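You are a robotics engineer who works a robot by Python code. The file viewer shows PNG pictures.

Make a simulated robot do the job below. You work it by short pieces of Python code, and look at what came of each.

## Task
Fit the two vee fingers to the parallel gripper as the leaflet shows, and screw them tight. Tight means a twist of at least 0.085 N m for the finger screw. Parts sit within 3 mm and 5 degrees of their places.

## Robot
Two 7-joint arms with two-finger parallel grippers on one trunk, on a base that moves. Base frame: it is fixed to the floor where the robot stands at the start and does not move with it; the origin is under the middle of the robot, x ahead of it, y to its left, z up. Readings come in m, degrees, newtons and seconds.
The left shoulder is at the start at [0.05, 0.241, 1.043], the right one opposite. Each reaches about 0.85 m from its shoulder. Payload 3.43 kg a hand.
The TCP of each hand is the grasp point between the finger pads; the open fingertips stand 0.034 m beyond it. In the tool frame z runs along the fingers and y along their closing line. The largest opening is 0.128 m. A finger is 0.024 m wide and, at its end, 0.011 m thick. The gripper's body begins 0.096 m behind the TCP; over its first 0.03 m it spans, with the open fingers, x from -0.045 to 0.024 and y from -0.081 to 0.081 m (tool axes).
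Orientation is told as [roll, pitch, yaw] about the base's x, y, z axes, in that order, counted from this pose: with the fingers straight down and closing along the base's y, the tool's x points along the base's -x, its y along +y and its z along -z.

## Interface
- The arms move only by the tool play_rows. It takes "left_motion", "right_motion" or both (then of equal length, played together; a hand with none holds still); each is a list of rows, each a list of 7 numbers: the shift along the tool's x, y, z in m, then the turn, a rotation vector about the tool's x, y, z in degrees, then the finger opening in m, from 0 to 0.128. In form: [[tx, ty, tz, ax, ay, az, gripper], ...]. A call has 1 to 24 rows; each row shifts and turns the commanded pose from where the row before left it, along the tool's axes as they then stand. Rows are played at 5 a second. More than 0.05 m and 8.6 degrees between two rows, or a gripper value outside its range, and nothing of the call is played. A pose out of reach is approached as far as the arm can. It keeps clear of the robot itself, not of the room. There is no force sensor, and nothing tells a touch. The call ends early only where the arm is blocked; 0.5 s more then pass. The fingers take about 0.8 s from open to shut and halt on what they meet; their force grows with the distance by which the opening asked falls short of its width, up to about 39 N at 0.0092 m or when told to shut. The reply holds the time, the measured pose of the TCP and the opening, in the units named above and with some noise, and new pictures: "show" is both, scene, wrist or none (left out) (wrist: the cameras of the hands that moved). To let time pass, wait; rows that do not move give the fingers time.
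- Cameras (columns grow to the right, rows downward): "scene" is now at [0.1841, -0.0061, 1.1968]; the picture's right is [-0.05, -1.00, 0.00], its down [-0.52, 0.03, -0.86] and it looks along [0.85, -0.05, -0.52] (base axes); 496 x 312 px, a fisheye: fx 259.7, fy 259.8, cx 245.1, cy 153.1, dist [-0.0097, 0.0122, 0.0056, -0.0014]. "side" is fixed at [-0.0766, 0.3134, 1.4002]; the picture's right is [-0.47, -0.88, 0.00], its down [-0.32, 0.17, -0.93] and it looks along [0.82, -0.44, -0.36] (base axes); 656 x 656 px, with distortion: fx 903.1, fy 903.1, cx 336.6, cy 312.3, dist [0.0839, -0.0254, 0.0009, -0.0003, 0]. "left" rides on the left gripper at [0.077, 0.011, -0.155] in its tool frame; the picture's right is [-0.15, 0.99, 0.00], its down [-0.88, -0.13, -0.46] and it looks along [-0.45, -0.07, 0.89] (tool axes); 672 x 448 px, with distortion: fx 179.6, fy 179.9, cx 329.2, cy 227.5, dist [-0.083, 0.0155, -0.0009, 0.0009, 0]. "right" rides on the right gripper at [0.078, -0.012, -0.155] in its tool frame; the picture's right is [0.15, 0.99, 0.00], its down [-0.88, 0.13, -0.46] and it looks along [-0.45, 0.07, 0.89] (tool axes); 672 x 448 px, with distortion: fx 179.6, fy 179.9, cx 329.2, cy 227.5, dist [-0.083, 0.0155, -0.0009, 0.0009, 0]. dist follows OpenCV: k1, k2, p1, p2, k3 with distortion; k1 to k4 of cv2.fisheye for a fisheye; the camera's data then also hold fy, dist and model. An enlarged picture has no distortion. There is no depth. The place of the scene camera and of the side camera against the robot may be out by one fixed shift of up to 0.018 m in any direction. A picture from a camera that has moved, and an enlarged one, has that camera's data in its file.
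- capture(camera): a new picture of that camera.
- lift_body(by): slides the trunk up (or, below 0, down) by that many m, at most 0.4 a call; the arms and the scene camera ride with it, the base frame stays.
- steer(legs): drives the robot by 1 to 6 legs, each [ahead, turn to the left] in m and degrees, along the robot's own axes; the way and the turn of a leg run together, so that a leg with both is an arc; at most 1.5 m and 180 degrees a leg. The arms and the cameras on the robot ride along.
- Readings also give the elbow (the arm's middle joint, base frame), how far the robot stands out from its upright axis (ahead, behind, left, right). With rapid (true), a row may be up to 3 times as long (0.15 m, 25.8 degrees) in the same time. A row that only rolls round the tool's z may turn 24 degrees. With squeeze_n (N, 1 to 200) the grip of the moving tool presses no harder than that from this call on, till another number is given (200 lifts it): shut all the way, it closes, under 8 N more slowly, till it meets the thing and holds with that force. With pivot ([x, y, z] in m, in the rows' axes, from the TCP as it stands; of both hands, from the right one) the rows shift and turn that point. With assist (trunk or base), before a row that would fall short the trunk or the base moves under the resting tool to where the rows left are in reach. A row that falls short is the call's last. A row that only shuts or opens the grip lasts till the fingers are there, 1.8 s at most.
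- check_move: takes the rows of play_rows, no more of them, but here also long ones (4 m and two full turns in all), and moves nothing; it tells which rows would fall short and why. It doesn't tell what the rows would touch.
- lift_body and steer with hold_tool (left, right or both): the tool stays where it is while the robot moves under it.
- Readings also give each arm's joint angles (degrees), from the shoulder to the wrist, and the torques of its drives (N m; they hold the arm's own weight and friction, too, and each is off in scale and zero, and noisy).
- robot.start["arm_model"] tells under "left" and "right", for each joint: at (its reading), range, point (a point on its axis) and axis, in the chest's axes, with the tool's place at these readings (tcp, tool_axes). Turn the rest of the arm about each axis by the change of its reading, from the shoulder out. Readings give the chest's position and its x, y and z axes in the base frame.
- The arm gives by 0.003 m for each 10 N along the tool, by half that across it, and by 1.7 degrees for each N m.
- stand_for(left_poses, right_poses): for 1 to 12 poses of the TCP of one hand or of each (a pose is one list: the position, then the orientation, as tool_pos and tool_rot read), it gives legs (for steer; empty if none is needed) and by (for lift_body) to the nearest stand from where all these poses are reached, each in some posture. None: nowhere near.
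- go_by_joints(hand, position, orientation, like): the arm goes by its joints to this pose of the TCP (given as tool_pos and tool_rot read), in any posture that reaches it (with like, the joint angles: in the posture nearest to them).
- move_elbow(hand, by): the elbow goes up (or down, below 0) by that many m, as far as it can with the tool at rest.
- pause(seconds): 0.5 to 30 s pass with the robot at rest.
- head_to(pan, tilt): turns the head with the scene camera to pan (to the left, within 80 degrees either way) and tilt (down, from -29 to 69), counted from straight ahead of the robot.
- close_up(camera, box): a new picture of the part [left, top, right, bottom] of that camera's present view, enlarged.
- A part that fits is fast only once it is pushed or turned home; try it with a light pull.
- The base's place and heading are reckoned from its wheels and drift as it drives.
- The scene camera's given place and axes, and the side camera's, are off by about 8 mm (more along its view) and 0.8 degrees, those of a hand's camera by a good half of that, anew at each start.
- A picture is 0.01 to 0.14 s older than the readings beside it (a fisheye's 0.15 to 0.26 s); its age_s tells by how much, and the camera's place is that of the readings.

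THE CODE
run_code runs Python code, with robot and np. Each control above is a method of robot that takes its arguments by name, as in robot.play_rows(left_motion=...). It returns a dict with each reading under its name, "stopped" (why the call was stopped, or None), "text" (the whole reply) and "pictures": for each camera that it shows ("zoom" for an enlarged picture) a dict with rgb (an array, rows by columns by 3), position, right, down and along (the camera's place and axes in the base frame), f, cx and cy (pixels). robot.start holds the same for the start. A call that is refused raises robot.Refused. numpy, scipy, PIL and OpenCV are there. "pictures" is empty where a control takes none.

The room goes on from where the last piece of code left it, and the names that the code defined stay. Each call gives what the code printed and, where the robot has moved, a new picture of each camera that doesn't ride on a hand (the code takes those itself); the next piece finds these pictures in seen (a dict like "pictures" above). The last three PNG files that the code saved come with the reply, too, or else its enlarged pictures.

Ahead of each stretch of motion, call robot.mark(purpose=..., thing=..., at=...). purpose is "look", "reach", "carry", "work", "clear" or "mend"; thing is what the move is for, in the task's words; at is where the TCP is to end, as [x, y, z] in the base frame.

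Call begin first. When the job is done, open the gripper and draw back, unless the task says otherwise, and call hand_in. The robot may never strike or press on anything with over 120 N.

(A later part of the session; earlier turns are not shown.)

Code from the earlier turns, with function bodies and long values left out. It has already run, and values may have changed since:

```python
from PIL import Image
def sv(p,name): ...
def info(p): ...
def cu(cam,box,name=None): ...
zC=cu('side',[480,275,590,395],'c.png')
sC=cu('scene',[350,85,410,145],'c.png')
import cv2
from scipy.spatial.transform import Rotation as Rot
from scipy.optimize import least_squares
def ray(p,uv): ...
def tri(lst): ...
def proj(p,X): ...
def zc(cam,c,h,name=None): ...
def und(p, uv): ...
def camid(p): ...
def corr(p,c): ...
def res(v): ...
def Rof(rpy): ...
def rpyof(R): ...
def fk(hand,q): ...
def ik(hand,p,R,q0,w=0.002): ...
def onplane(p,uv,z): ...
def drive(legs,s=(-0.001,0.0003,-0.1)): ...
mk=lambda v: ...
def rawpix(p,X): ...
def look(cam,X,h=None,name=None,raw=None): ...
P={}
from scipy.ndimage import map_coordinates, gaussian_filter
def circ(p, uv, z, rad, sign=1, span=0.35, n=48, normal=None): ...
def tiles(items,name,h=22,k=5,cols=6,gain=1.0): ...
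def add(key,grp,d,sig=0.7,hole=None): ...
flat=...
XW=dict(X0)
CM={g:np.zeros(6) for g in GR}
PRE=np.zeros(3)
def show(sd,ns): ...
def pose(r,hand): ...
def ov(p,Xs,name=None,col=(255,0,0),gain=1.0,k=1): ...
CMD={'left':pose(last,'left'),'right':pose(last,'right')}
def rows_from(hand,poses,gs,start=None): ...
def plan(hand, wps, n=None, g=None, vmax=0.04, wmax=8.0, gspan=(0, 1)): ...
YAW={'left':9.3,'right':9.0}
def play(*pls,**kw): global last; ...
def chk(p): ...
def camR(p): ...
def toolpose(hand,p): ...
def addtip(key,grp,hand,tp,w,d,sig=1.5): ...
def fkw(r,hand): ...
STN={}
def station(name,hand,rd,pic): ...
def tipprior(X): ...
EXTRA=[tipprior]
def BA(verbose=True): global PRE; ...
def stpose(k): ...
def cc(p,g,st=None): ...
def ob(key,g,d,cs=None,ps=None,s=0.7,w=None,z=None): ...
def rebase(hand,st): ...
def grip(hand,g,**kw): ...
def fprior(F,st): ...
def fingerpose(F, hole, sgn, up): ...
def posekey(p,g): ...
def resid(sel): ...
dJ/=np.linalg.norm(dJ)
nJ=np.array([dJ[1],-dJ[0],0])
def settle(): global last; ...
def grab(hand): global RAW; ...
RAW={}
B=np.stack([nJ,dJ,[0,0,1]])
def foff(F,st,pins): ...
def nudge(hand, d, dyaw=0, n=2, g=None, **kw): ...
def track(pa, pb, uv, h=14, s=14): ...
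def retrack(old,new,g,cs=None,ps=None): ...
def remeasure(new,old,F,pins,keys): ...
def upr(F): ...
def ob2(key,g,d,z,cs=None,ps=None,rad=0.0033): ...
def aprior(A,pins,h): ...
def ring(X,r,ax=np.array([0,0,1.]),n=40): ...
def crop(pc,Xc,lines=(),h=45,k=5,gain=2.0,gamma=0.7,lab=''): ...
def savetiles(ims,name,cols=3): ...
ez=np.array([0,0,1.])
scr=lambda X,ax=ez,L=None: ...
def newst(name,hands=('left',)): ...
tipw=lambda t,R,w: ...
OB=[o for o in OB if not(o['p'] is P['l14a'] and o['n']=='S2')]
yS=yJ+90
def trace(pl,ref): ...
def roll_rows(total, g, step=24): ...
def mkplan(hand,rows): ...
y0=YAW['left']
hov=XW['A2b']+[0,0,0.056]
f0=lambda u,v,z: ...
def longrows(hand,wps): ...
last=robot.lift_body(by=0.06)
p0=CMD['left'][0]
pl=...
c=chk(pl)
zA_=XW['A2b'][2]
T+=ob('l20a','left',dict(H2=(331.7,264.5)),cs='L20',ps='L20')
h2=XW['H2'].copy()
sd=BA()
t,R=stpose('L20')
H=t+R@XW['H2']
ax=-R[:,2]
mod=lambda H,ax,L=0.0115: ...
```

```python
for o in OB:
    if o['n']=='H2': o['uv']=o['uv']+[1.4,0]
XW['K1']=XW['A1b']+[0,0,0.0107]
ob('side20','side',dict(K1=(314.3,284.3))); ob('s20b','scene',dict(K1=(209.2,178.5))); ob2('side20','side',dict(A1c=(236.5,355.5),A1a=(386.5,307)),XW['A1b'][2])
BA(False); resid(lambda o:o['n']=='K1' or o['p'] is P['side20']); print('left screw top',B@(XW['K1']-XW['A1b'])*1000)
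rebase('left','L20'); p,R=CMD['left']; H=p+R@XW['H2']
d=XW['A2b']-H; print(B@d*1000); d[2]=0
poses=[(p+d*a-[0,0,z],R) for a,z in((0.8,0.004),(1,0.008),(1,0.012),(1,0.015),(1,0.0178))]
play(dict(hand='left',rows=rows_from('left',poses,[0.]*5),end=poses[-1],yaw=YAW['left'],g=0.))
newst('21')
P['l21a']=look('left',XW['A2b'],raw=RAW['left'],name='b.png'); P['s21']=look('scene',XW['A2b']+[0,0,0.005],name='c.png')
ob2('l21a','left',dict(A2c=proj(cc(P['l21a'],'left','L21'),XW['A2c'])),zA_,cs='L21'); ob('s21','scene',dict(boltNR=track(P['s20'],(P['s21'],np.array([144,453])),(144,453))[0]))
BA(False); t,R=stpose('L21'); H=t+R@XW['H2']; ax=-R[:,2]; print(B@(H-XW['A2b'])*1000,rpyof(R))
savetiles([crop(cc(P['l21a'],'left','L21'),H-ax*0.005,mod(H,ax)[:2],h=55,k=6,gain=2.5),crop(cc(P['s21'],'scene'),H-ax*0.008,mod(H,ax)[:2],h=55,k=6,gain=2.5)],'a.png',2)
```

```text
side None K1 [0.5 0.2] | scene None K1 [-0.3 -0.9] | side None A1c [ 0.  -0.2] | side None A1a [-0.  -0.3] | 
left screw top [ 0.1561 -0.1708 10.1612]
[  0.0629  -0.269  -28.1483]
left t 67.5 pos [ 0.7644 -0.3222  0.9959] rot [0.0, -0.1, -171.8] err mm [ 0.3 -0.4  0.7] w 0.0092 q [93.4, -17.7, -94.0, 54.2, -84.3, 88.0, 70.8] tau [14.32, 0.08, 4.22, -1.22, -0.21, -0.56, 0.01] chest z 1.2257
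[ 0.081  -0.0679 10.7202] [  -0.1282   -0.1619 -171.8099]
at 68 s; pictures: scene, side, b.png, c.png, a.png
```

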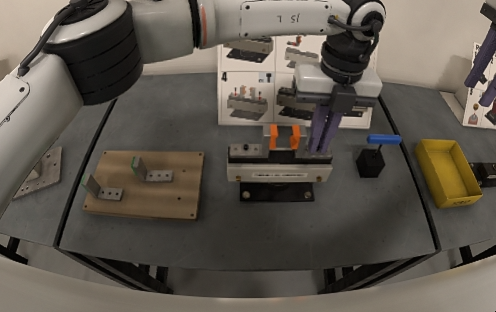

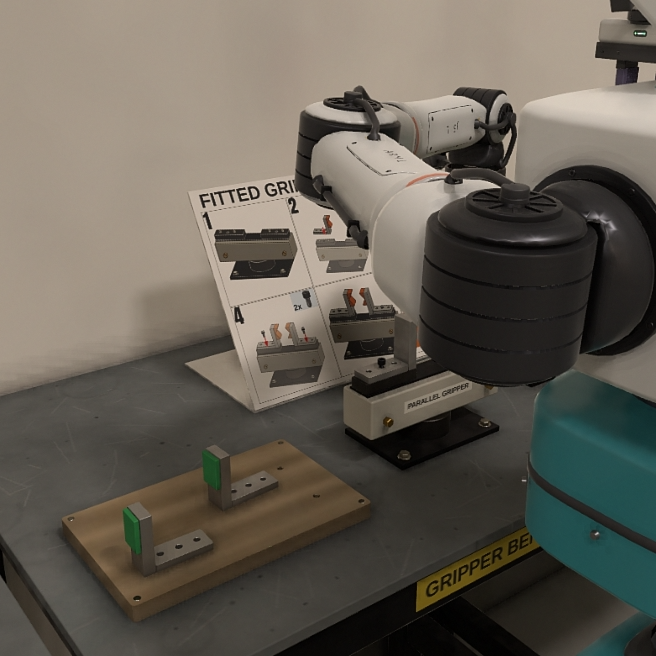

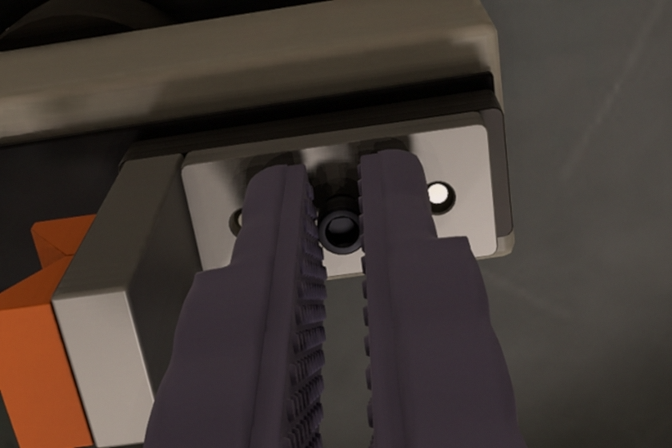

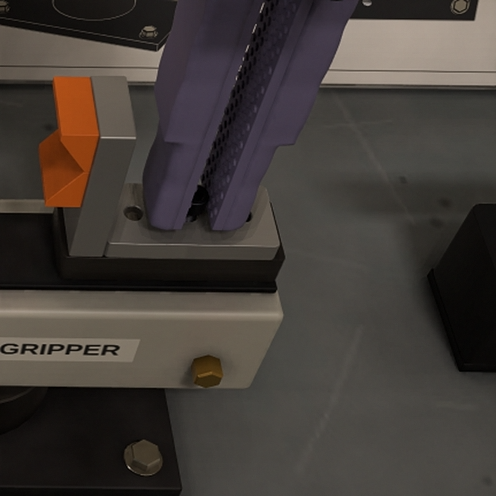

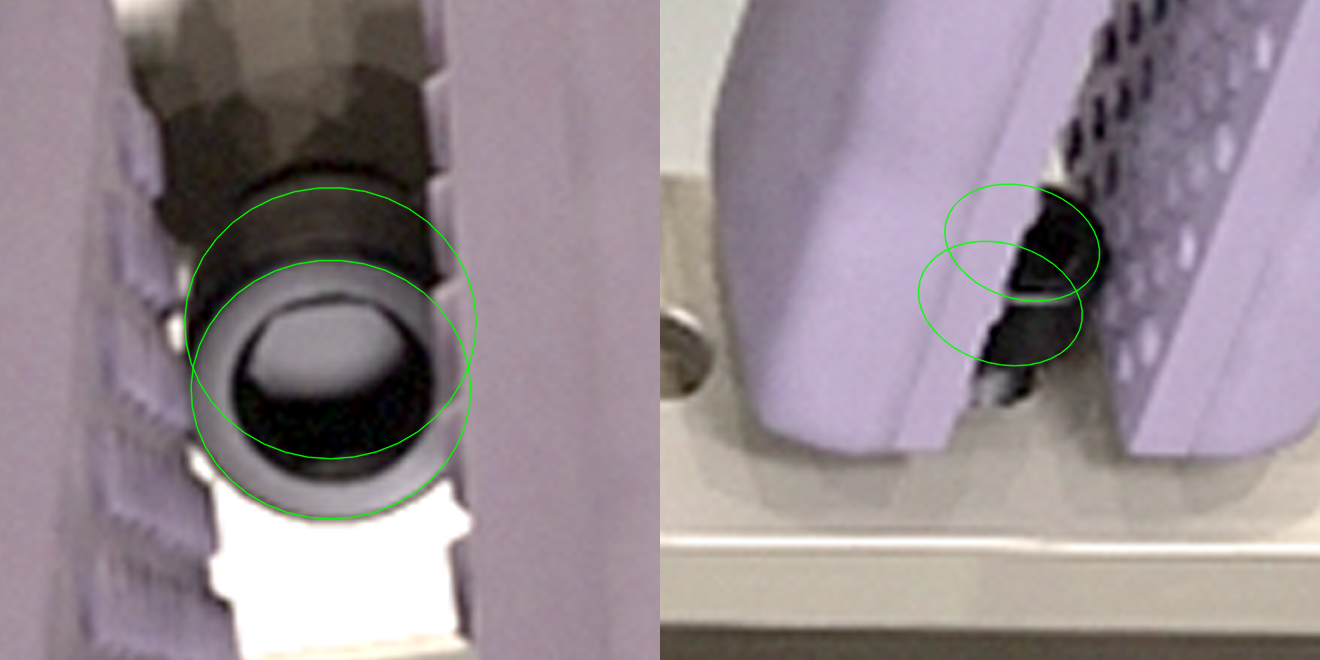

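```python
robot.mark(purpose='work',thing='second finger screw',at=[float(x) for x in CMD['left'][0]-[0,0,0.0008]])
pl=mkplan('left',[[0,0,0.0008,0,0,0,0]]+roll_rows(180,0.,20)); c=chk(pl); print(c)
if c.startswith('every'):
    play(pl); newst('22',('right',))
    P['s22']=look('scene',XW['A2b']+[0,0,0.005],name='a.png')
    P['r22']=look('right',XW['keyneck'],raw=RAW['right'],name='b.png'); P['s22k']=look('scene',XW['keyneck']-[0,0,0.015],name='c.png')
```

```text
every row is in reach
left t 70.6 pos [ 0.7628 -0.3214  0.9961] rot [0.1, 0.2, 8.0] err mm [-1.3  0.4  1.7] w 0.0092 q [92.0, -17.5, -91.8, 54.5, -86.9, 89.3, -109.1] tau [14.24, 1.68, 4.32, -1.41, -0.48, -0.44, 0.05] chest z 1.2257
at 71 s; pictures: scene, side, a.png, b.png, c.png
```

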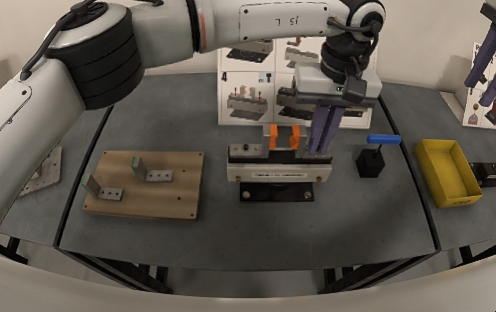

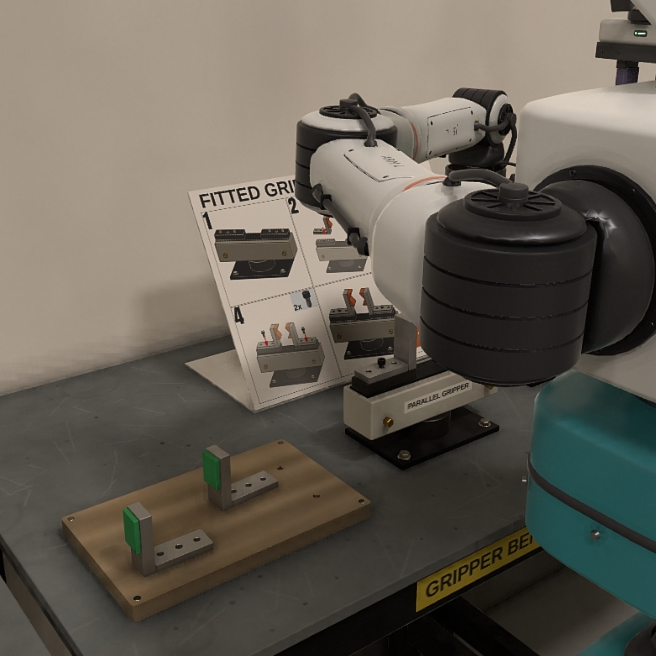

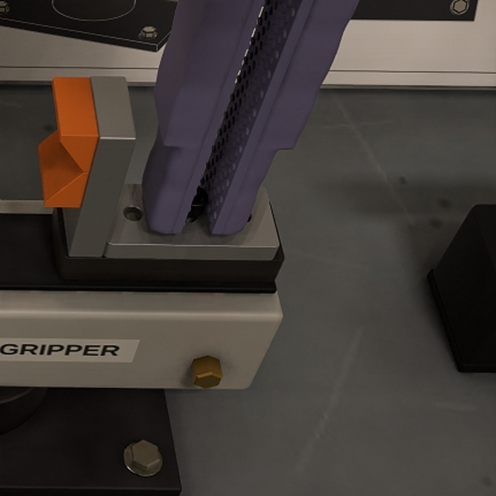

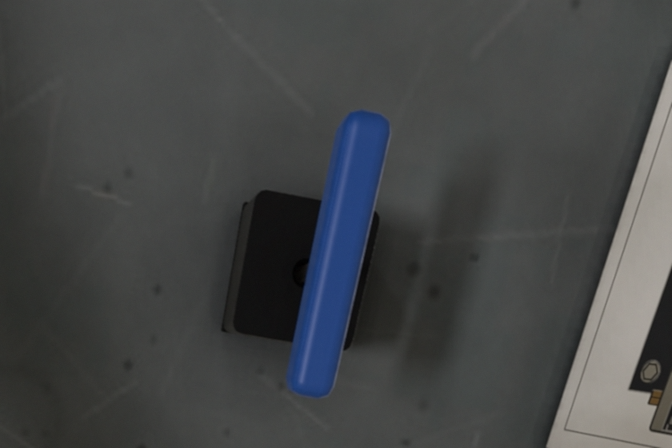

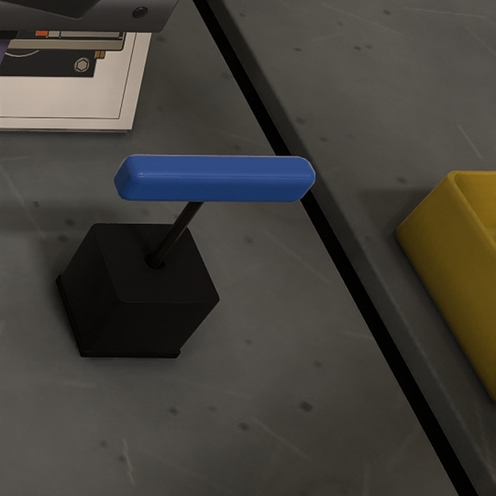

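```python
def bluepts(p):
    im=p['rgb'].astype(float); s=gaussian_filter(im[...,2]-im[...,0],0.6); k=4
    S_=cv2.resize(s,None,fx=k,fy=k,interpolation=cv2.INTER_CUBIC); thr=0.4*np.median(s[s>20])
    m=(S_>thr).astype(np.uint8); cs_,_=cv2.findContours(m,cv2.RETR_EXTERNAL,cv2.CHAIN_APPROX_NONE)
    c=max(cs_,key=cv2.contourArea)[:,0].astype(float); return (c+0.5)/k-0.5
def supports(pc,pts_):
    out=[]; hull=cv2.convexHull(pts_.astype(np.float32))[:,0]; c=hull.mean(0)
    _,_,vt=np.linalg.svd(pts_-pts_.mean(0),full_matrices=False); a0=np.arctan2(vt[0,1],vt[0,0])
    for a in a0+np.radians(np.r_[0:360:15,80,84,87,93,96,100,260,264,267,273,276,280]):
        d=np.array([np.cos(a),np.sin(a)]); q=hull[(hull@d).argmax()]; e=np.array([-d[1],d[0]])
        o,r1=ray(pc,q+e*20); _,r2=ray(pc,q-e*20); n=np.cross(r1,r2); n/=np.linalg.norm(n)
        if n@ray(pc,q+d*10)[1]<0: n=-n
        out.append(np.r_[n,n@o])
    return np.array(out)
def fitbox(views,x0,dims=None):
    SS=[supports(pc,bluepts(pc)) for pc in views]; S_=np.vstack(SS)
    def f(x):
        R=Rot.from_euler('xyz',x[3:6],degrees=True).as_matrix(); dm=x[6:10] if dims is None else dims
        return (S_[:,:3]@x[:3]-S_[:,3]+np.abs(S_[:,:3]@R)@(dm[:3]-dm[3])+dm[3])*1000
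    s=least_squares(f,x0,x_scale=[.001]*3+[1]*3+[.001]*4,loss='soft_l1',f_scale=0.3)
    return s.x,[round(float(np.sqrt((e**2).mean())),2) for e in np.split(s.fun,len(SS))]
def ccpre(p,g):
    q=corr(p,CM[g]); c0=np.array([0.7,-0.15,0]); Rz=Rot.from_rotvec([0,0,-PRE[2]]).as_matrix()
    q['position']=Rz@(q['position']-c0-[PRE[0],PRE[1],0])+c0
    for k in('right','down','along'): q[k]=Rz@q[k]
    return q
ob('s22k','scene',dict(keyhole=(156,260))); ob('s22','scene',dict(boltNR=(144,453.5)))
OB=[o for o in OB if o['n']!='keyneck']; BA(False); print(XW['keyhole'])
views=[cc(zC,'side'),ccpre(sC,'scene0'),cc(P['s22k'],'scene'),cc(P['r22'],'right','R22'),cc(P['r10a'],'right','R10')]
xk,e=fitbox(views,np.r_[XW['keyhole']+[0,0,0.062],0,0,98,0.045,0.008,0.008,0.004]); print(xk,e)
sv(P['r10a'],'a.png')
```

```text
[ 0.8194 -0.4803  0.898 ]
[ 0.8154 -0.4777  0.9627  4.3492  0.0101 98.6277  0.042   0.0078  0.0099  0.0061] [0.65, 0.51, 0.45, 1.18, 0.4]
at 71 s; pictures: a.png
```

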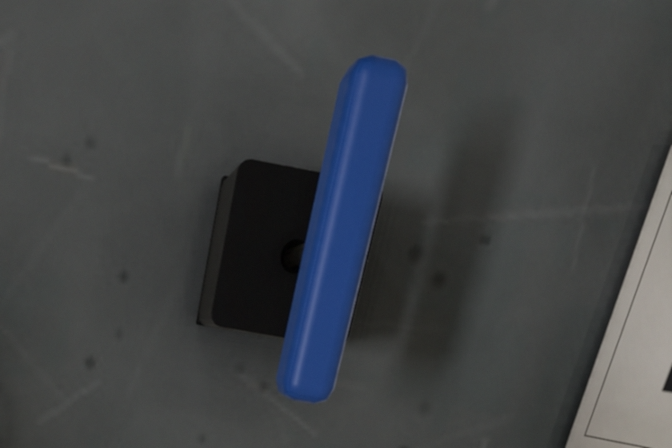

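```python
p0=CMD['left'][0]; y0=YAW['left']
park=XW['A1b']-nJ*0.12+dJ*0.26; park[2]=1.08
robot.mark(purpose='clear',thing='second finger screw',at=[float(x) for x in park])
grip('left',0.016)
pl=plan('left',[(p0+[0,0,0.012],y0),(p0+[0,0,0.024],y0),(p0-nJ*0.035+[0,0,0.028],y0),(p0-nJ*0.066+dJ*0.03+[0,0,0.03],y0),(p0-nJ*0.08+dJ*0.17+[0,0,0.045],y0),(park,y0)],vmax=0.035); trace(pl,p0)
rebase('right','R22'); hovk=xk[:3]+[0,0,0.06]
pr=plan('right',[(hovk+[0,0,0.07]-dJ*0.03-nJ*0.01,xk[5]-180),(hovk,xk[5]-180)],n=len(pl['rows'])-4,g=0.04); pr['rows']=[[0.]*6+[0.04]]*4+pr['rows']
c=robot.check_move(left_motion=pl['rows'],right_motion=pr['rows'])['text']; print(c)
if c.startswith('every'):
    robot.mark(purpose='reach',thing='hex key',at=[float(x) for x in xk[:3]+[0,0,0.02]])
    play(pl,pr); newst('23',('left','right'))
    P['r23']=look('right',xk[:3],h=70,raw=RAW['right'],name='a.png'); P['s23']=look('scene',XW['A2b']+[0,0,0.005],name='b.png'); P['s23k']=look('scene',xk[:3]-[0,0,0.015],name='c.png')
```

```text
left t 71.8 pos [ 0.764  -0.3239  0.9943] rot [0.0, 0.4, 8.5] err mm [-0.1 -2.1 -0.1] w 0.0159 q [91.8, -17.8, -91.9, 54.0, -86.9, 89.3, -108.8] tau [15.33, 0.68, 4.78, -0.53, -0.03, -0.1, 0.09] chest z 1.2256
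[ 0.  0. 12.] 8 [-15.  -1.  27.] 8 [-52.  10.  29.] 8 [-69.  39.  31.] 8 [-75.  72.  34.] 8 [-77. 109.  38.] 8 [-78. 146.  42.] 8 [-82. 182.  47.] 8 [-87. 217.  52.] 8 [-92. 252.  57.] 8 [-98. 286.  63.] 8 [-104.  321.   70.] 8 [-111.  355.   77.] 8 [-118.  384.   83.] 8 [-120.  396.   86.] 8 
every row is in reach
left t 75.2 pos [0.5845 0.0519 1.0805] rot [-0.1, 0.0, 8.4] err mm [-2.5 -0.3  0.5] w 0.0159 q [99.2, 63.7, -79.9, 129.1, -75.0, 101.4, -113.3] tau [9.7, -0.71, 4.64, -1.73, 0.0, 0.09, 0.1] chest z 1.2237
right t 75.2 pos [ 0.8188 -0.4786  1.0211] rot [0.1, -0.1, -81.4] err mm [ 3.4 -0.9 -1.6] w 0.0396 q [119.2, 52.1, -124.0, 96.5, -73.6, 78.4, -52.0] tau [8.14, -2.92, 6.47, -1.08, -0.02, -0.1, -0.06] chest z 1.2237
at 76 s; pictures: scene, side, a.png, b.png, c.png
```

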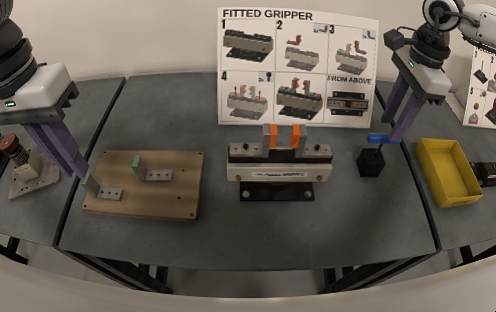

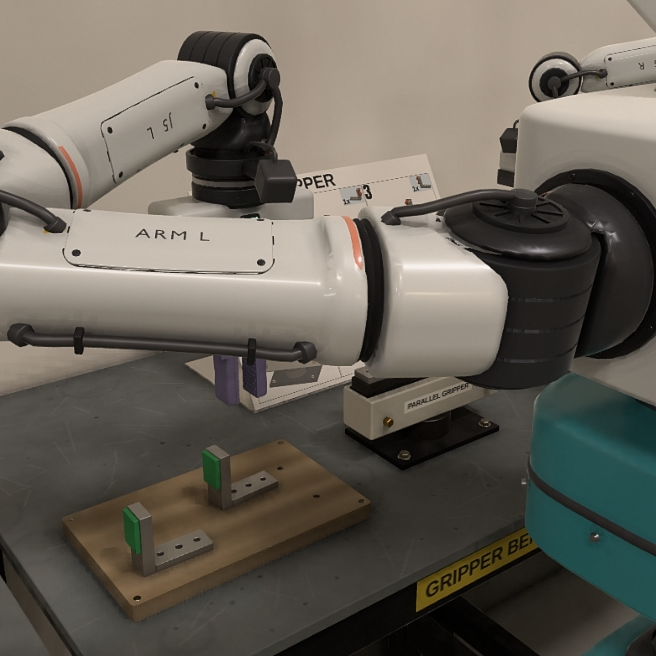

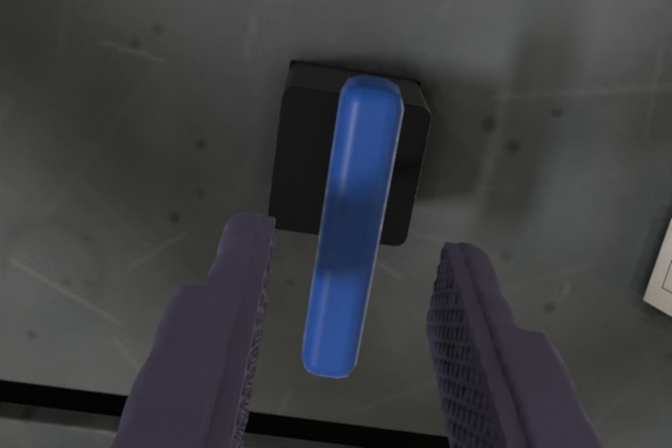

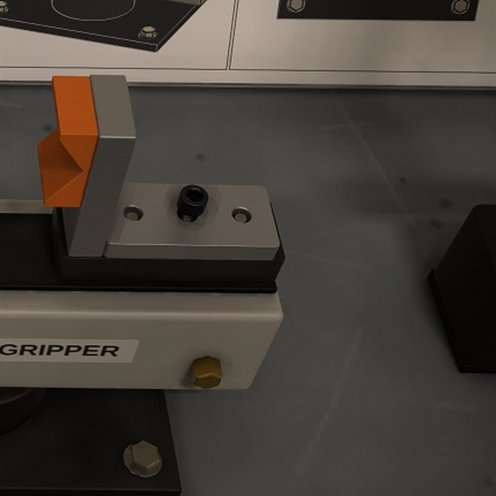

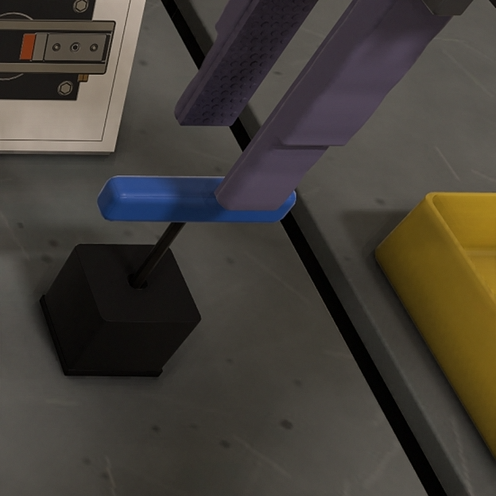

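```python
def spot(p,uv,r=7):
    g=gaussian_filter(p['rgb'].astype(float).mean(2),1.2); uv=np.array(uv,float)
    for _ in range(6):
        yy,xx=np.mgrid[-2*r:2*r+1,-2*r:2*r+1]; v=map_coordinates(g,[uv[1]+yy,uv[0]+xx],order=1,mode='nearest'); d=np.hypot(xx,yy)
        bg=np.median(v[(d>r*1.3)&(d<2*r)]); w=np.clip(bg-v-0.25*(bg-v[d<r].min()),0,None)*(d<r*1.2); uv=uv+[(w*xx).sum()/w.sum(),(w*yy).sum()/w.sum()]
    return uv
sp={'spA':(488,124),'spB':(512,146),'spC':(556,112),'spD':(174,217),'spE':(200,144)}
T=[]
P['s23m']=look('scene',XW['keyhole']*[1,1,0]+[0.03,0.02,0.853])
for n,uv in sp.items():
    uv=spot(P['r23'],uv); XW[n]=onplane(cc(P['r23'],'right','R23'),uv,0.853); T.append((P['r23'],uv,n))
    for k,g,s_ in(('r22','right','R22'),('r10a','right','R10'),('s22k','scene',None),('s23k','scene',None),('s23m','scene',None)):
        T.append((P[k],proj(cc(P[k],g,s_),XW[n]),k+' '+str(proj(cc(P[k],g,s_),XW[n]).round())))
tiles(T,'a.png',h=22,k=4,gain=2.2,cols=6)
P['l23a']=look('left',XW['A1b'],raw=RAW['left'],name='b.png'); P['l23b']=look('left',XW['A2b'],raw=RAW['left'],name='c.png')
```

```text
at 76 s; pictures: a.png, b.png, c.png
```

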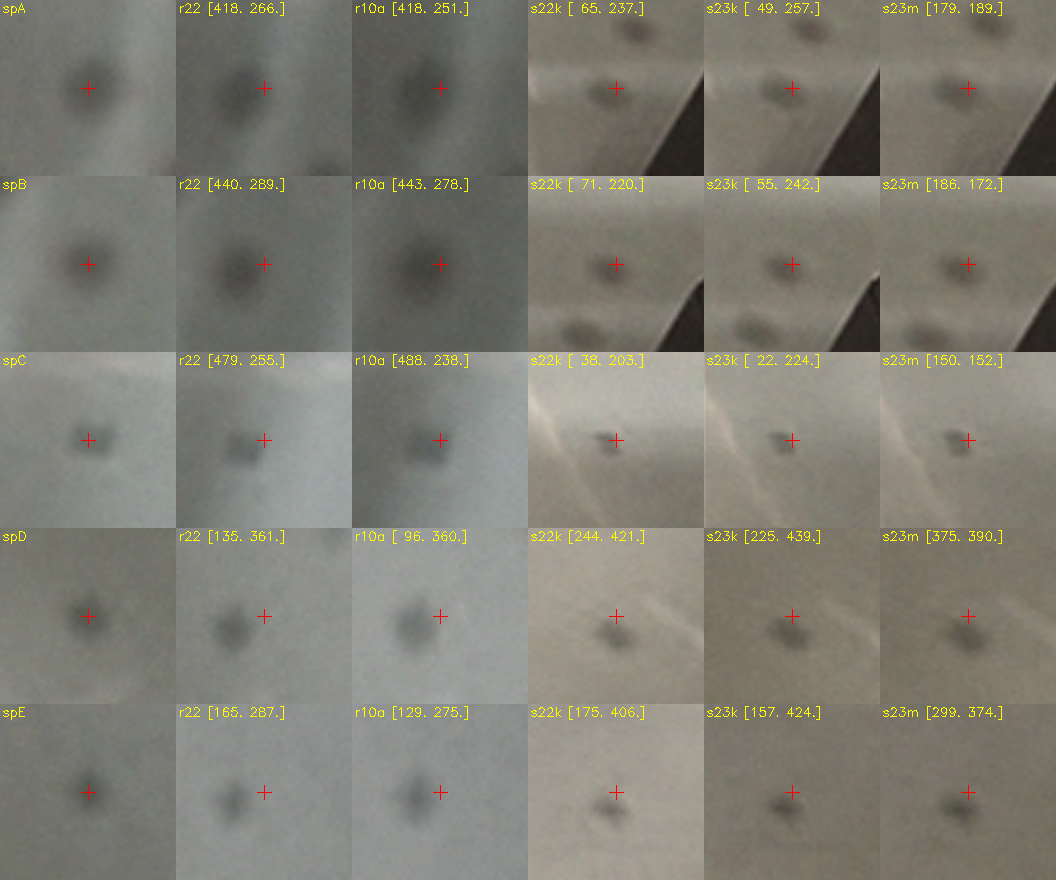

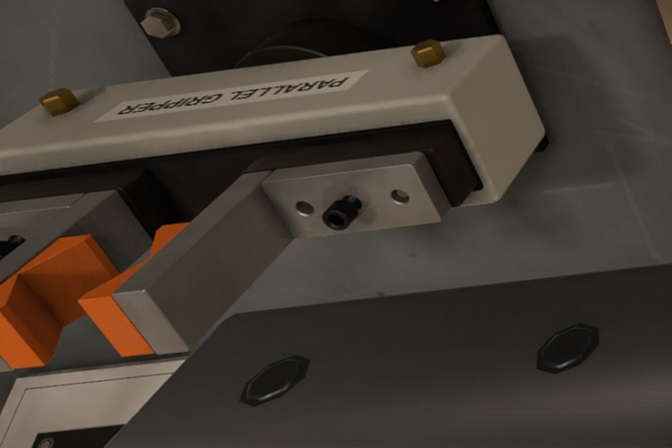

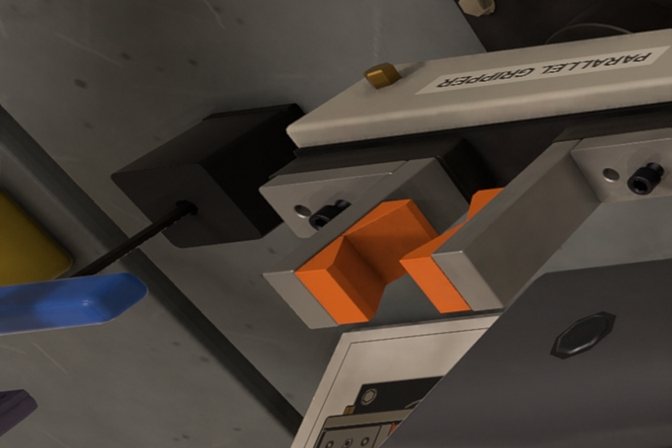

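```python
flat.append(list(sp))
for n in sp:
    ob('r23','right',{n:spot(P['r23'],sp[n])},cs='R23',s=0.8)
    for k,g,s_,off in(('r22','right','R22',(-6,2)),('r10a','right','R10',(-5,1)),('s22k','scene',None,(-1,2)),('s23m','scene',None,(-2,2))):
        ob(k,g,{n:spot(P[k],proj(cc(P[k],g,s_),XW[n])+off,r=6)},cs=s_,s=0.8)
ob('r23','right',dict(rtip_mp=(275.5,217.5),rtip_pp=(444,242.5)),cs='R23',ps='R23',w=0.0396)
ob('s23k','scene',dict(rtip_pp=(180,125),rtip_pm=(229,126)),ps='R23',w=0.0396)
ob('s23k','scene',dict(keyhole=(138,280.5))); ob('s23','scene',dict(boltNR=(144,454.5)))
ob2('s23','scene',dict(A2a=(132,213.5),A2c=(241,215)),zA_); XW['K2']=XW['A2b']+[0,0,0.0102]; ob('s23','scene',dict(K2=(194,194)))
EXTRA.append(lambda X:(X['K2'][:2]-X['hR'][:2])/0.0003)
T=ob2('l23a','left',dict(A1a=(304,208),A1c=(400,196)),zA_,cs='L23'); T+=ob('l23a','left',dict(K1=(335,219.5),boltNL=(158,24)),cs='L23',s=1.0)
T+=ob2('l23b','left',dict(A2c=(302,211)),zA_,cs='L23'); T+=ob('l23b','left',dict(keyhole=(186,208)),cs='L23',s=1.5)
tiles(T,'a.png',h=22,k=4,gain=2.2,cols=6)
sd=BA(); resid(lambda o:o['n'].startswith('rtip') or o['cs']=='L23' or o['n']=='keyhole'); show(sd,['keyhole','spA','K1','K2','A1b','A2b'])
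for k in('R10','R22','R23'): print(k,STN[k]['off'][:3]*1000,np.degrees(STN[k]['off'][3:]))
views=[cc(zC,'side'),cc(P['s22k'],'scene'),cc(P['r22'],'right','R22'),cc(P['r10a'],'right','R10'),cc(P['r23'],'right','R23')]
xk,e=fitbox(views,xk); print(xk,e)
t,R=stpose('R23'); print('handle in tool',(xk[:3]-t)@R,rpyof(R))
```

```text
cost 547.0 n 369 it 5
side [ 0.63  3.97 -1.81] [-0.09  0.18  0.07] +- [1.85 1.35 0.87] [0.07 0.12 0.06]
scene [ 9.7  18.82 -8.59] [ 0.47  0.23 -0.16] +- [0.5  0.76 0.56] [0.08 0.05 0.04]
left [-0.72  1.08 -0.68] [-0.52  0.12  0.12] +- [0.23 0.32 0.52] [0.05 0.05 0.05]
right [-3.89 -1.52 -2.96] [ 0.04  0.42 -0.03] +- [0.37 0.42 0.71] [0.07 0.07 0.07]
L21 [-0.09  0.35  0.  ] [ 0.01  0.   -0.  ]
R22 [0.53 0.23 0.02] [ 0.05 -0.11 -0.05]
L23 [ 0.17  0.4  -0.  ] [ 0.04 -0.01  0.08]
R23 [-0.4   0.04  0.18] [-0.01  0.07  0.01]
bad [('scene0', None, 'pR2', 3.1), ('left', 'L4', 'boltNR', 2.9), ('scene', None, 'spC', 10.5), ('left', 'L23', 'boltNL', 275.3)]
side None keyhole [-0.1  0.6] | scene0 None keyhole [1.3 2.3] | right R1 rtip_mp [ 0.4 -0.5] | right R1 rtip_pp [-0.1  0.5] | right R1 rtip_pm [0.2 0.7] | scene None keyhole [ 0.1 -0.4] | right R23 rtip_mp [ 1.3 -0.3] | right R23 rtip_pp [-0.7 -0.1] | scene None rtip_pp [ 0.4 -1.3] | scene None rtip_pm [-0.8 -0.6] | scene None keyhole [-0.2  0.2] | left L23 A1a [-0.1 -0. ] | left L23 A1c [0.2 0. ] | left L23 K1 [-0.3 -0.6] | left L23 boltNL [-273.1   35.1] | left L23 A2c [ 0.1 -0.2] | left L23 keyhole [-0.6  0. ] | 
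keyhole [ 818.5 -479.8  898.2] [0.69 0.56 0.78]
spA [ 868.3 -458.3  849.3] [0.54 0.38 0.93]
K1 [ 743.7 -187.7  967.3] [0.34 0.23 0.6 ]
K2 [ 763.4 -322.1  967.9] [0.35 0.26 0.75]
A1b [ 743.7 -187.5  957.1] [0.16 0.15 0.56]
A2b [ 763.3 -322.   957. ] [0.18 0.18 0.57]
R10 [ 0.2496 -0.0847  0.0075] [-0.0125 -0.0421 -0.0356]
R22 [0.5325 0.2318 0.0191] [ 0.0483 -0.1079 -0.0533]
R23 [-0.4007  0.0368  0.1778] [-0.0096  0.0661  0.0105]
[ 0.8163 -0.4782  0.9619  0.419   0.0553 98.4941  0.0416  0.0077  0.0096  0.0051] [0.27, 0.15, 0.26, 0.13, 0.13]
handle in tool [ 0.0007 -0.0012  0.059 ] [ -0.0692   0.0163 -81.3344]
at 76 s; pictures: a.png
```

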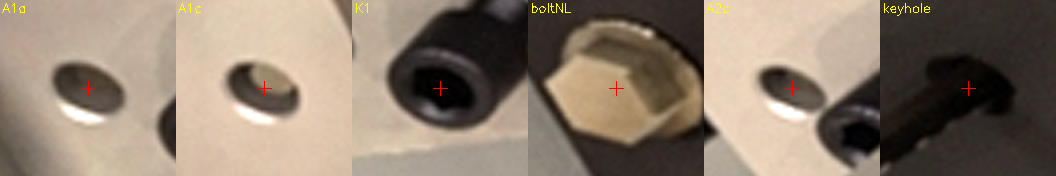

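```python
OB=[o for o in OB if not((o['cs']=='L23' and o['n']=='boltNL') or (o['g']=='scene' and o['n']=='spC'))]
sd=BA(); show(sd,['keyhole','K1','K2'])
P['l23k']=look('left',xk[:3]-[0,0,0.03],raw=RAW['left']); P['s23k2']=look('scene',xk[:3]-[0,0,0.035],h=22)
views=[cc(zC,'side'),cc(P['s22k'],'scene'),cc(P['r22'],'right','R22'),cc(P['r10a'],'right','R10'),cc(P['r23'],'right','R23')]
xk,e=fitbox(views,xk); print(xk,e,B@(xk[:3]-XW['keyhole'])*1000)
def cyl(pc,A,B_,r):
    ax=(B_-A)/np.linalg.norm(B_-A); n=np.cross(ax,A-pc['position']); n/=np.linalg.norm(n); return [[A+n*r,B_+n*r],[A-n*r,B_-n*r]]
A_=xk[:3]-[0,0,0.01]; B_=np.r_[xk[:2],XW['keyhole'][2]]
savetiles([crop(pc,(A_+B_)/2,cyl(pc,A_,B_,0.0026)+[ring(XW['keyhole'],0.0045)],h=h,k=k,gain=3) for pc,h,k in((cc(zC,'side'),150,2),(cc(P['s23k2'],'scene'),100,3),(cc(P['l23k'],'left','L23'),100,3))],'a.png')
```

```text
cost 138.8 n 366 it 2
side [ 0.73  3.89 -1.87] [-0.09  0.17  0.07] +- [1.85 1.35 0.87] [0.07 0.12 0.06]
scene [ 9.71 18.76 -8.6 ] [ 0.46  0.22 -0.15] +- [0.5  0.77 0.56] [0.08 0.05 0.04]
left [-0.7   1.09 -0.67] [-0.52  0.11  0.12] +- [0.23 0.32 0.52] [0.05 0.05 0.05]
right [-3.91 -1.5  -3.02] [ 0.04  0.43 -0.03] +- [0.38 0.42 0.71] [0.07 0.07 0.07]
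L21 [-0.09  0.35  0.  ] [ 0.01  0.   -0.  ]
R22 [0.53 0.22 0.03] [ 0.05 -0.11 -0.05]
L23 [ 0.24  0.32 -0.09] [ 0.04 -0.01  0.09]
R23 [-0.41  0.06  0.18] [-0.01  0.07  0.01]
bad [('scene0', None, 'pR2', 3.1), ('left', 'L4', 'boltNR', 2.9)]
keyhole [ 818.5 -479.9  898.2] [0.69 0.56 0.78]
K1 [ 743.7 -187.7  967.3] [0.34 0.23 0.6 ]
K2 [ 763.4 -322.1  967.9] [0.35 0.26 0.75]
[ 0.8163 -0.4782  0.9618  0.4622  0.0413 98.501   0.0416  0.0077  0.0096  0.0051] [0.26, 0.13, 0.24, 0.12, 0.14] [-1.901   1.989  63.6462]
at 76 s; pictures: a.png
```

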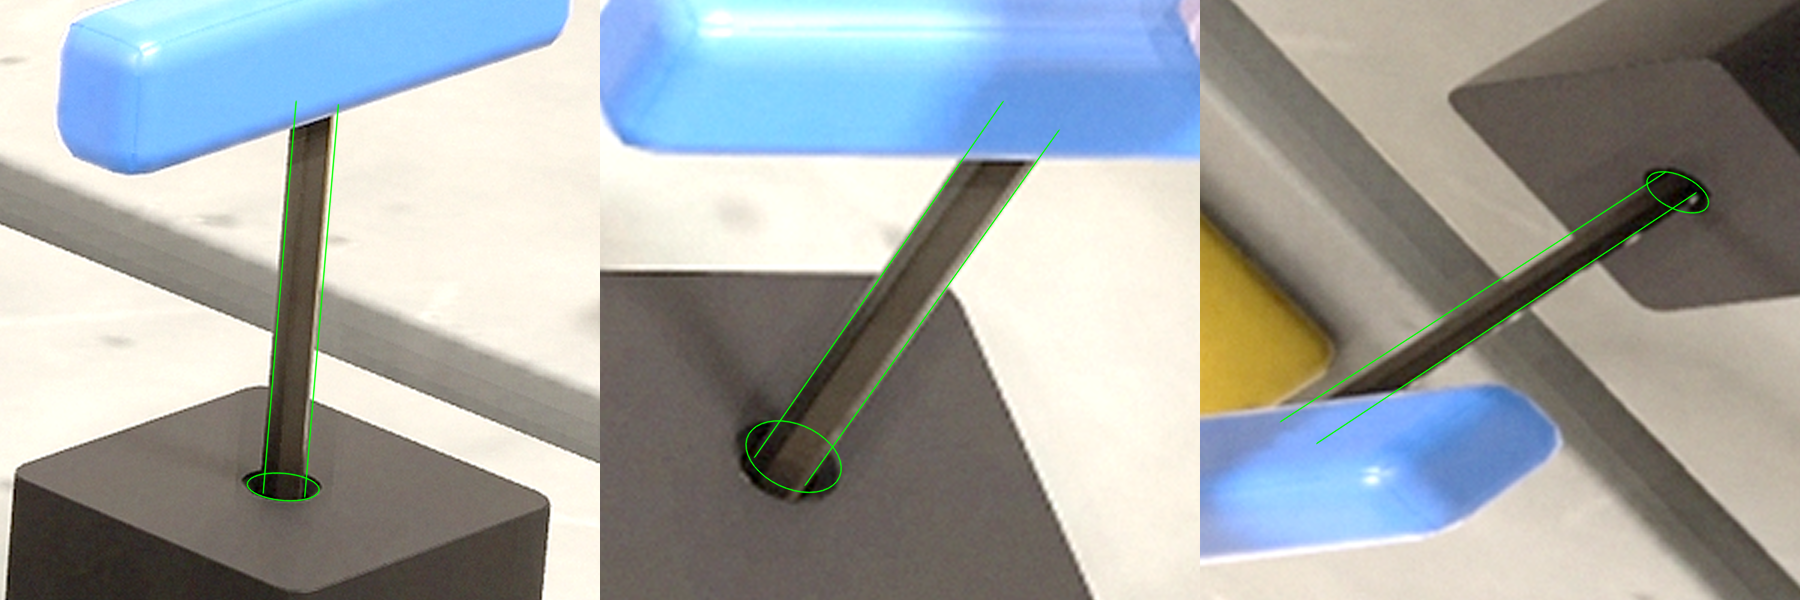

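```python
rebase('right','R23'); gk=np.r_[xk[:2],0.983]; yk=xk[5]-180
play(plan('right',[(gk+[0,0,0.02],yk),(gk,yk)],n=4,g=0.028))
newst('24',('right',))
P['r24']=look('right',xk[:3],h=80,raw=RAW['right'],name='a.png'); P['s24k']=look('scene',xk[:3]-[0,0,0.015],name='b.png')
for n in('spA','spB','spC','spD','spE'):
    u=proj(cc(P['r24'],'right','R24'),XW[n]); print(n,u,spot(P['r24'],u,r=6))
```

```text
right t 77.1 pos [ 0.8152 -0.478   0.9843] rot [-0.1, -0.1, -81.7] err mm [-1.1  0.2  1.3] w 0.0276 q [115.0, 52.2, -124.9, 97.2, -76.4, 74.2, -50.7] tau [8.39, -3.14, 6.6, -1.11, 0.04, 0.03, -0.02] chest z 1.2237
spA [477.9719 107.4178] [478.2695 108.8467]
spB [503.2831 128.7409] [502.1321 130.2429]
spC [543.2924  95.6108] [544.5002  97.6155]
spD [176.1674 198.0651] [175.4758 198.6495]
spE [201.1176 128.3786] [199.8135 129.7977]
at 78 s; pictures: scene, side, a.png, b.png
```

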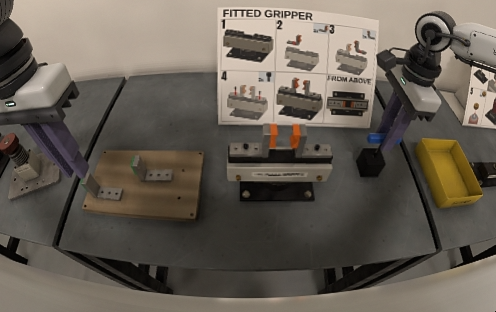

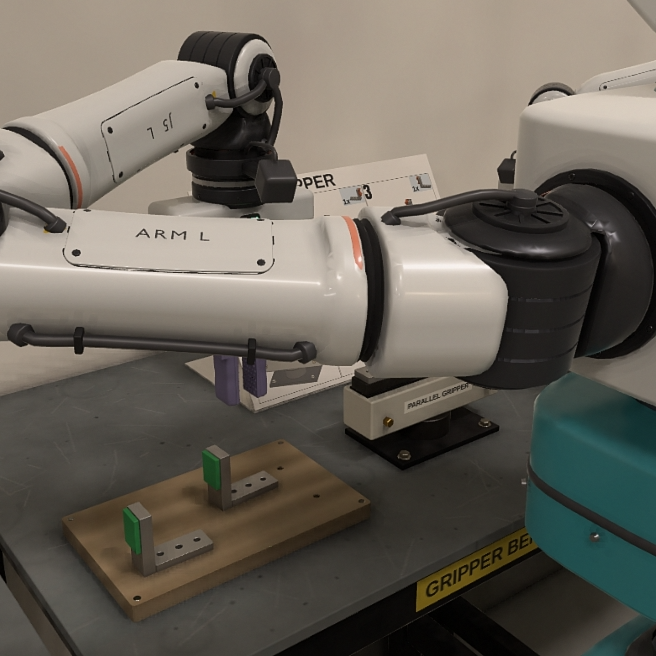

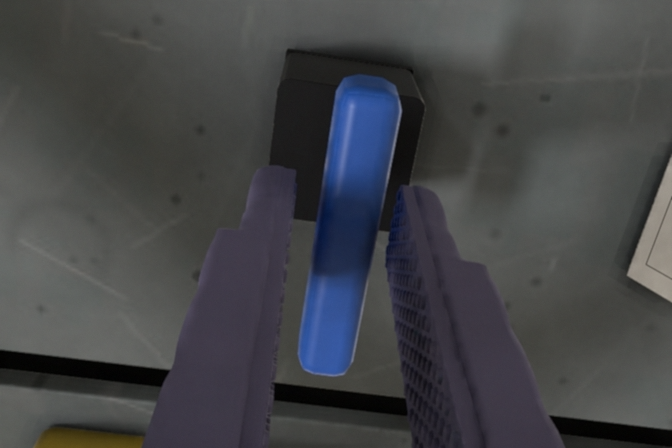

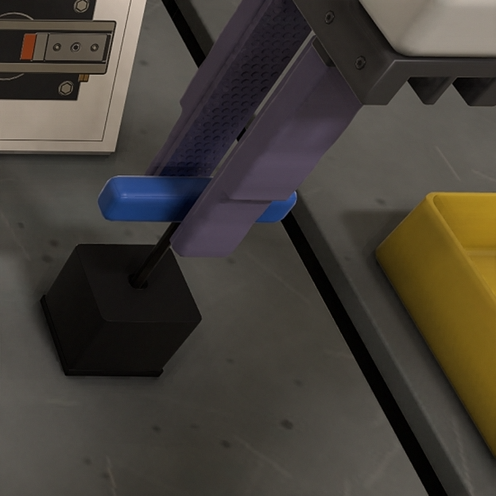

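```python
for n in('spA','spB','spC','spD','spE'):
    u=proj(cc(P['r24'],'right','R24'),XW[n]); ob('r24','right',{n:spot(P['r24'],u,r=6)},cs='R24',s=0.8)
OB=[o for o in OB if o['n']!='keyhole']
BA(False); t,R=stpose('R24'); print((xk[:3]-t)@R,rpyof(R))
kd=xk[6:10].copy()
def bluepts(p):
    im=p['rgb'].astype(float); s=gaussian_filter(im[...,2]-im[...,0]-1.5*np.clip(im[...,0]-im[...,1],0,None),0.6); k=4
    r_=im[...,0]/(im[...,2]+1); s=s*(gaussian_filter(r_,1.0)<0.8)
    S_=cv2.resize(s,None,fx=k,fy=k,interpolation=cv2.INTER_CUBIC); thr=0.4*np.median(s[s>25])
    m=(S_>thr).astype(np.uint8); cs_,_=cv2.findContours(m,cv2.RETR_EXTERNAL,cv2.CHAIN_APPROX_NONE)
    c=max(cs_,key=cv2.contourArea)[:,0].astype(float); return (c+0.5)/k-0.5
pc=cc(P['r24'],'right','tool'); bp=bluepts(pc)
im=pc['rgb'].copy(); im[np.round(bp[:,1]).astype(int),np.round(bp[:,0]).astype(int)]=(255,0,0); Image.fromarray(im).save('a.png')
S_=supports(pc,bp); c0_=(xk[:3]-t)@R
def f(x):
    Rk=Rot.from_euler('z',x[2],degrees=True).as_matrix(); return (S_[:,:3]@np.r_[x[:2]/1000,c0_[2]]-S_[:,3]+np.abs(S_[:,:3]@Rk)@(kd[:3]-kd[3])+kd[3])*1000
s=least_squares(f,[0,0,0.]); print(s.x,np.abs(s.fun).max(),s.fun.std())
```

```text
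[-0.0003  0.0008  0.0225] [ -0.1087  -0.0661 -81.6933]
[-0.3557  0.5285 -0.1227] 0.30583370856007536 0.08894789379577091
at 78 s; pictures: a.png
```

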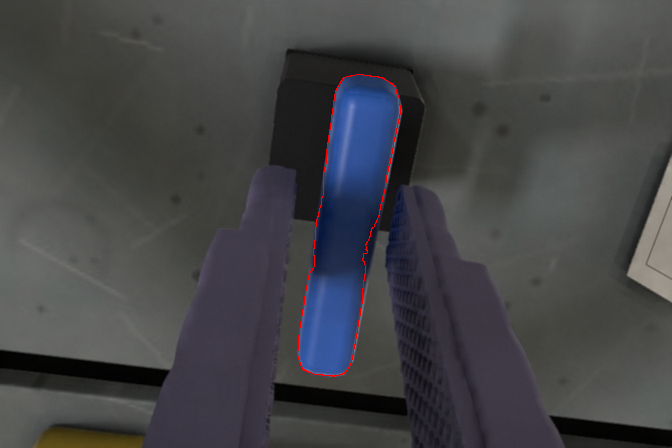

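```python
rebase('right','R24'); p,R=CMD['right']
nudge('right',R@np.array([-0.00035,0.0006,0]),dyaw=0.12,n=1,g=0.0,squeeze_n=200)
grip('right',0.0)
robot.mark(purpose='carry',thing='hex key',at=[float(x) for x in XW['K1']+[0,0,0.125]])
p0=CMD['right'][0]
play(plan('right',[(p0+[0,0,0.075],YAW['right'])],n=5))
newst('25',('right','left')); t,R=stpose('R25')
P['r25']=look('right',t+R@[0,0,0.0225],h=80,raw=RAW['right'],name='a.png'); P['s25k']=look('scene',t+R@[0,0,0.085],name='b.png'); P['l25k']=look('left',t+R@[0,0,0.1],raw=RAW['left'],name='c.png')
```

```text
right t 78.4 pos [ 0.8172 -0.4756  0.9854] rot [-0.1, -0.1, -81.7] err mm [1.1 2.6 1. ] w 0.0146 q [114.9, 52.0, -124.8, 96.9, -76.3, 74.2, -50.8] tau [8.27, -2.38, 6.28, -0.93, -0.01, -0.03, 0.02] chest z 1.2237
right t 78.7 pos [ 0.8172 -0.4756  0.9854] rot [-0.1, -0.1, -81.7] err mm [1.1 2.6 1. ] w 0.0146 q [114.9, 52.0, -124.8, 96.9, -76.3, 74.2, -50.8] tau [8.21, -2.35, 6.42, -1.14, 0.05, 0.01, -0.02] chest z 1.2237
right t 80.1 pos [ 0.8157 -0.4776  1.0597] rot [-0.1, -0.1, -81.7] err mm [-0.4  0.6  0.3] w 0.0146 q [121.5, 52.3, -120.4, 95.4, -71.8, 84.1, -52.0] tau [8.24, -3.95, 6.73, -1.76, 0.04, 0.02, 0.02] chest z 1.2237
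at 81 s; pictures: scene, side, a.png, b.png, c.png
```

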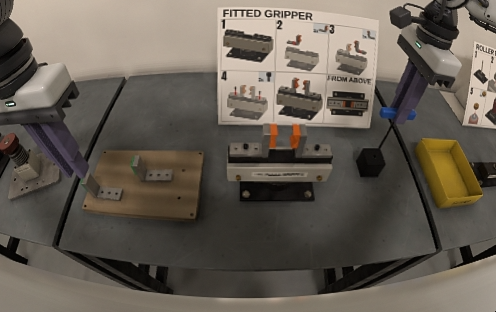

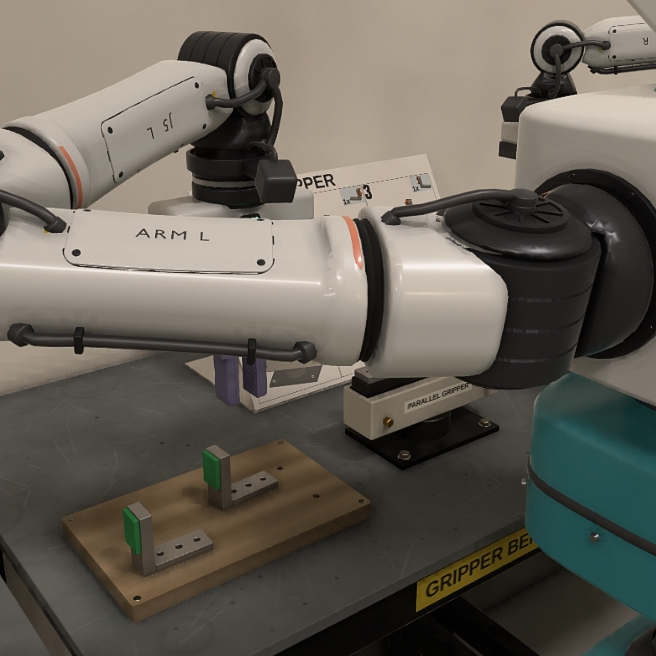

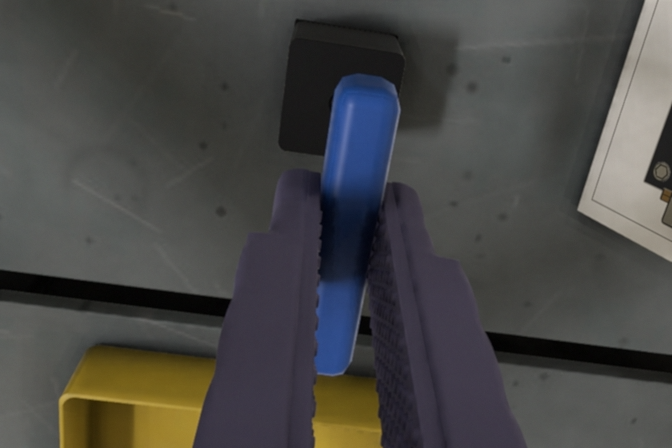

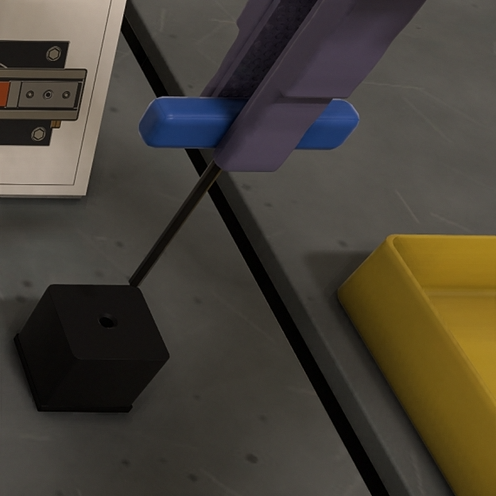

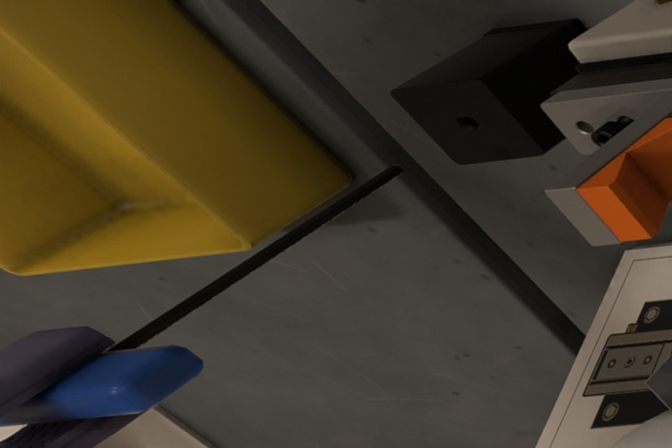

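```python
def onaxis(pc,uv,t,ax):
    o,d=ray(pc,uv); s=np.linalg.lstsq(np.stack([ax,-d],1),o-t,rcond=None)[0]; return s[0],np.linalg.norm(t+ax*s[0]-o-d*s[1])
for n in('spA','spB','spC','spD','spE'):
    u=proj(cc(P['r25'],'right','R25'),XW[n]); ob('r25','right',{n:spot(P['r25'],u,r=6)},cs='R25',s=0.8)
BA(False); t,R=stpose('R25')
print(onaxis(cc(P['l25k'],'left','L25'),(394,171.5),t,R[:,2]),onaxis(cc(P['s25k'],'scene'),(133.5,284),t,R[:,2]))
print(onaxis(cc(P['l25k'],'left','L25'),(468,124),np.r_[xk[:2],0],ez),onaxis(cc(P['s25k'],'scene'),(108,320.5),np.r_[xk[:2],0],ez))
P['s25z']=look('scene',t+R@[0,0,0.11],h=20)
tipz=0.127
savetiles([crop(pc,t+R@[0,0,0.11],cyl(pc,t+R@[0,0,0.04],t+R@[0,0,tipz],0.0026)+[ring(t+R@[0,0,tipz],0.0026)],h=h,k=k,gain=3) for pc,h,k in((cc(P['s25z'],'scene'),100,4),(cc(P['l25k'],'left','L25'),100,4))],'a.png',2)
```

```text
(np.float64(0.1271415765557264), np.float64(0.0002504154365364242)) (np.float64(0.12855790612147727), np.float64(2.301199514576772e-05))
(np.float64(0.8999069128378854), np.float64(0.00019068516766249045)) (np.float64(0.9001464140433123), np.float64(7.270800644011035e-05))
at 81 s; pictures: a.png
```

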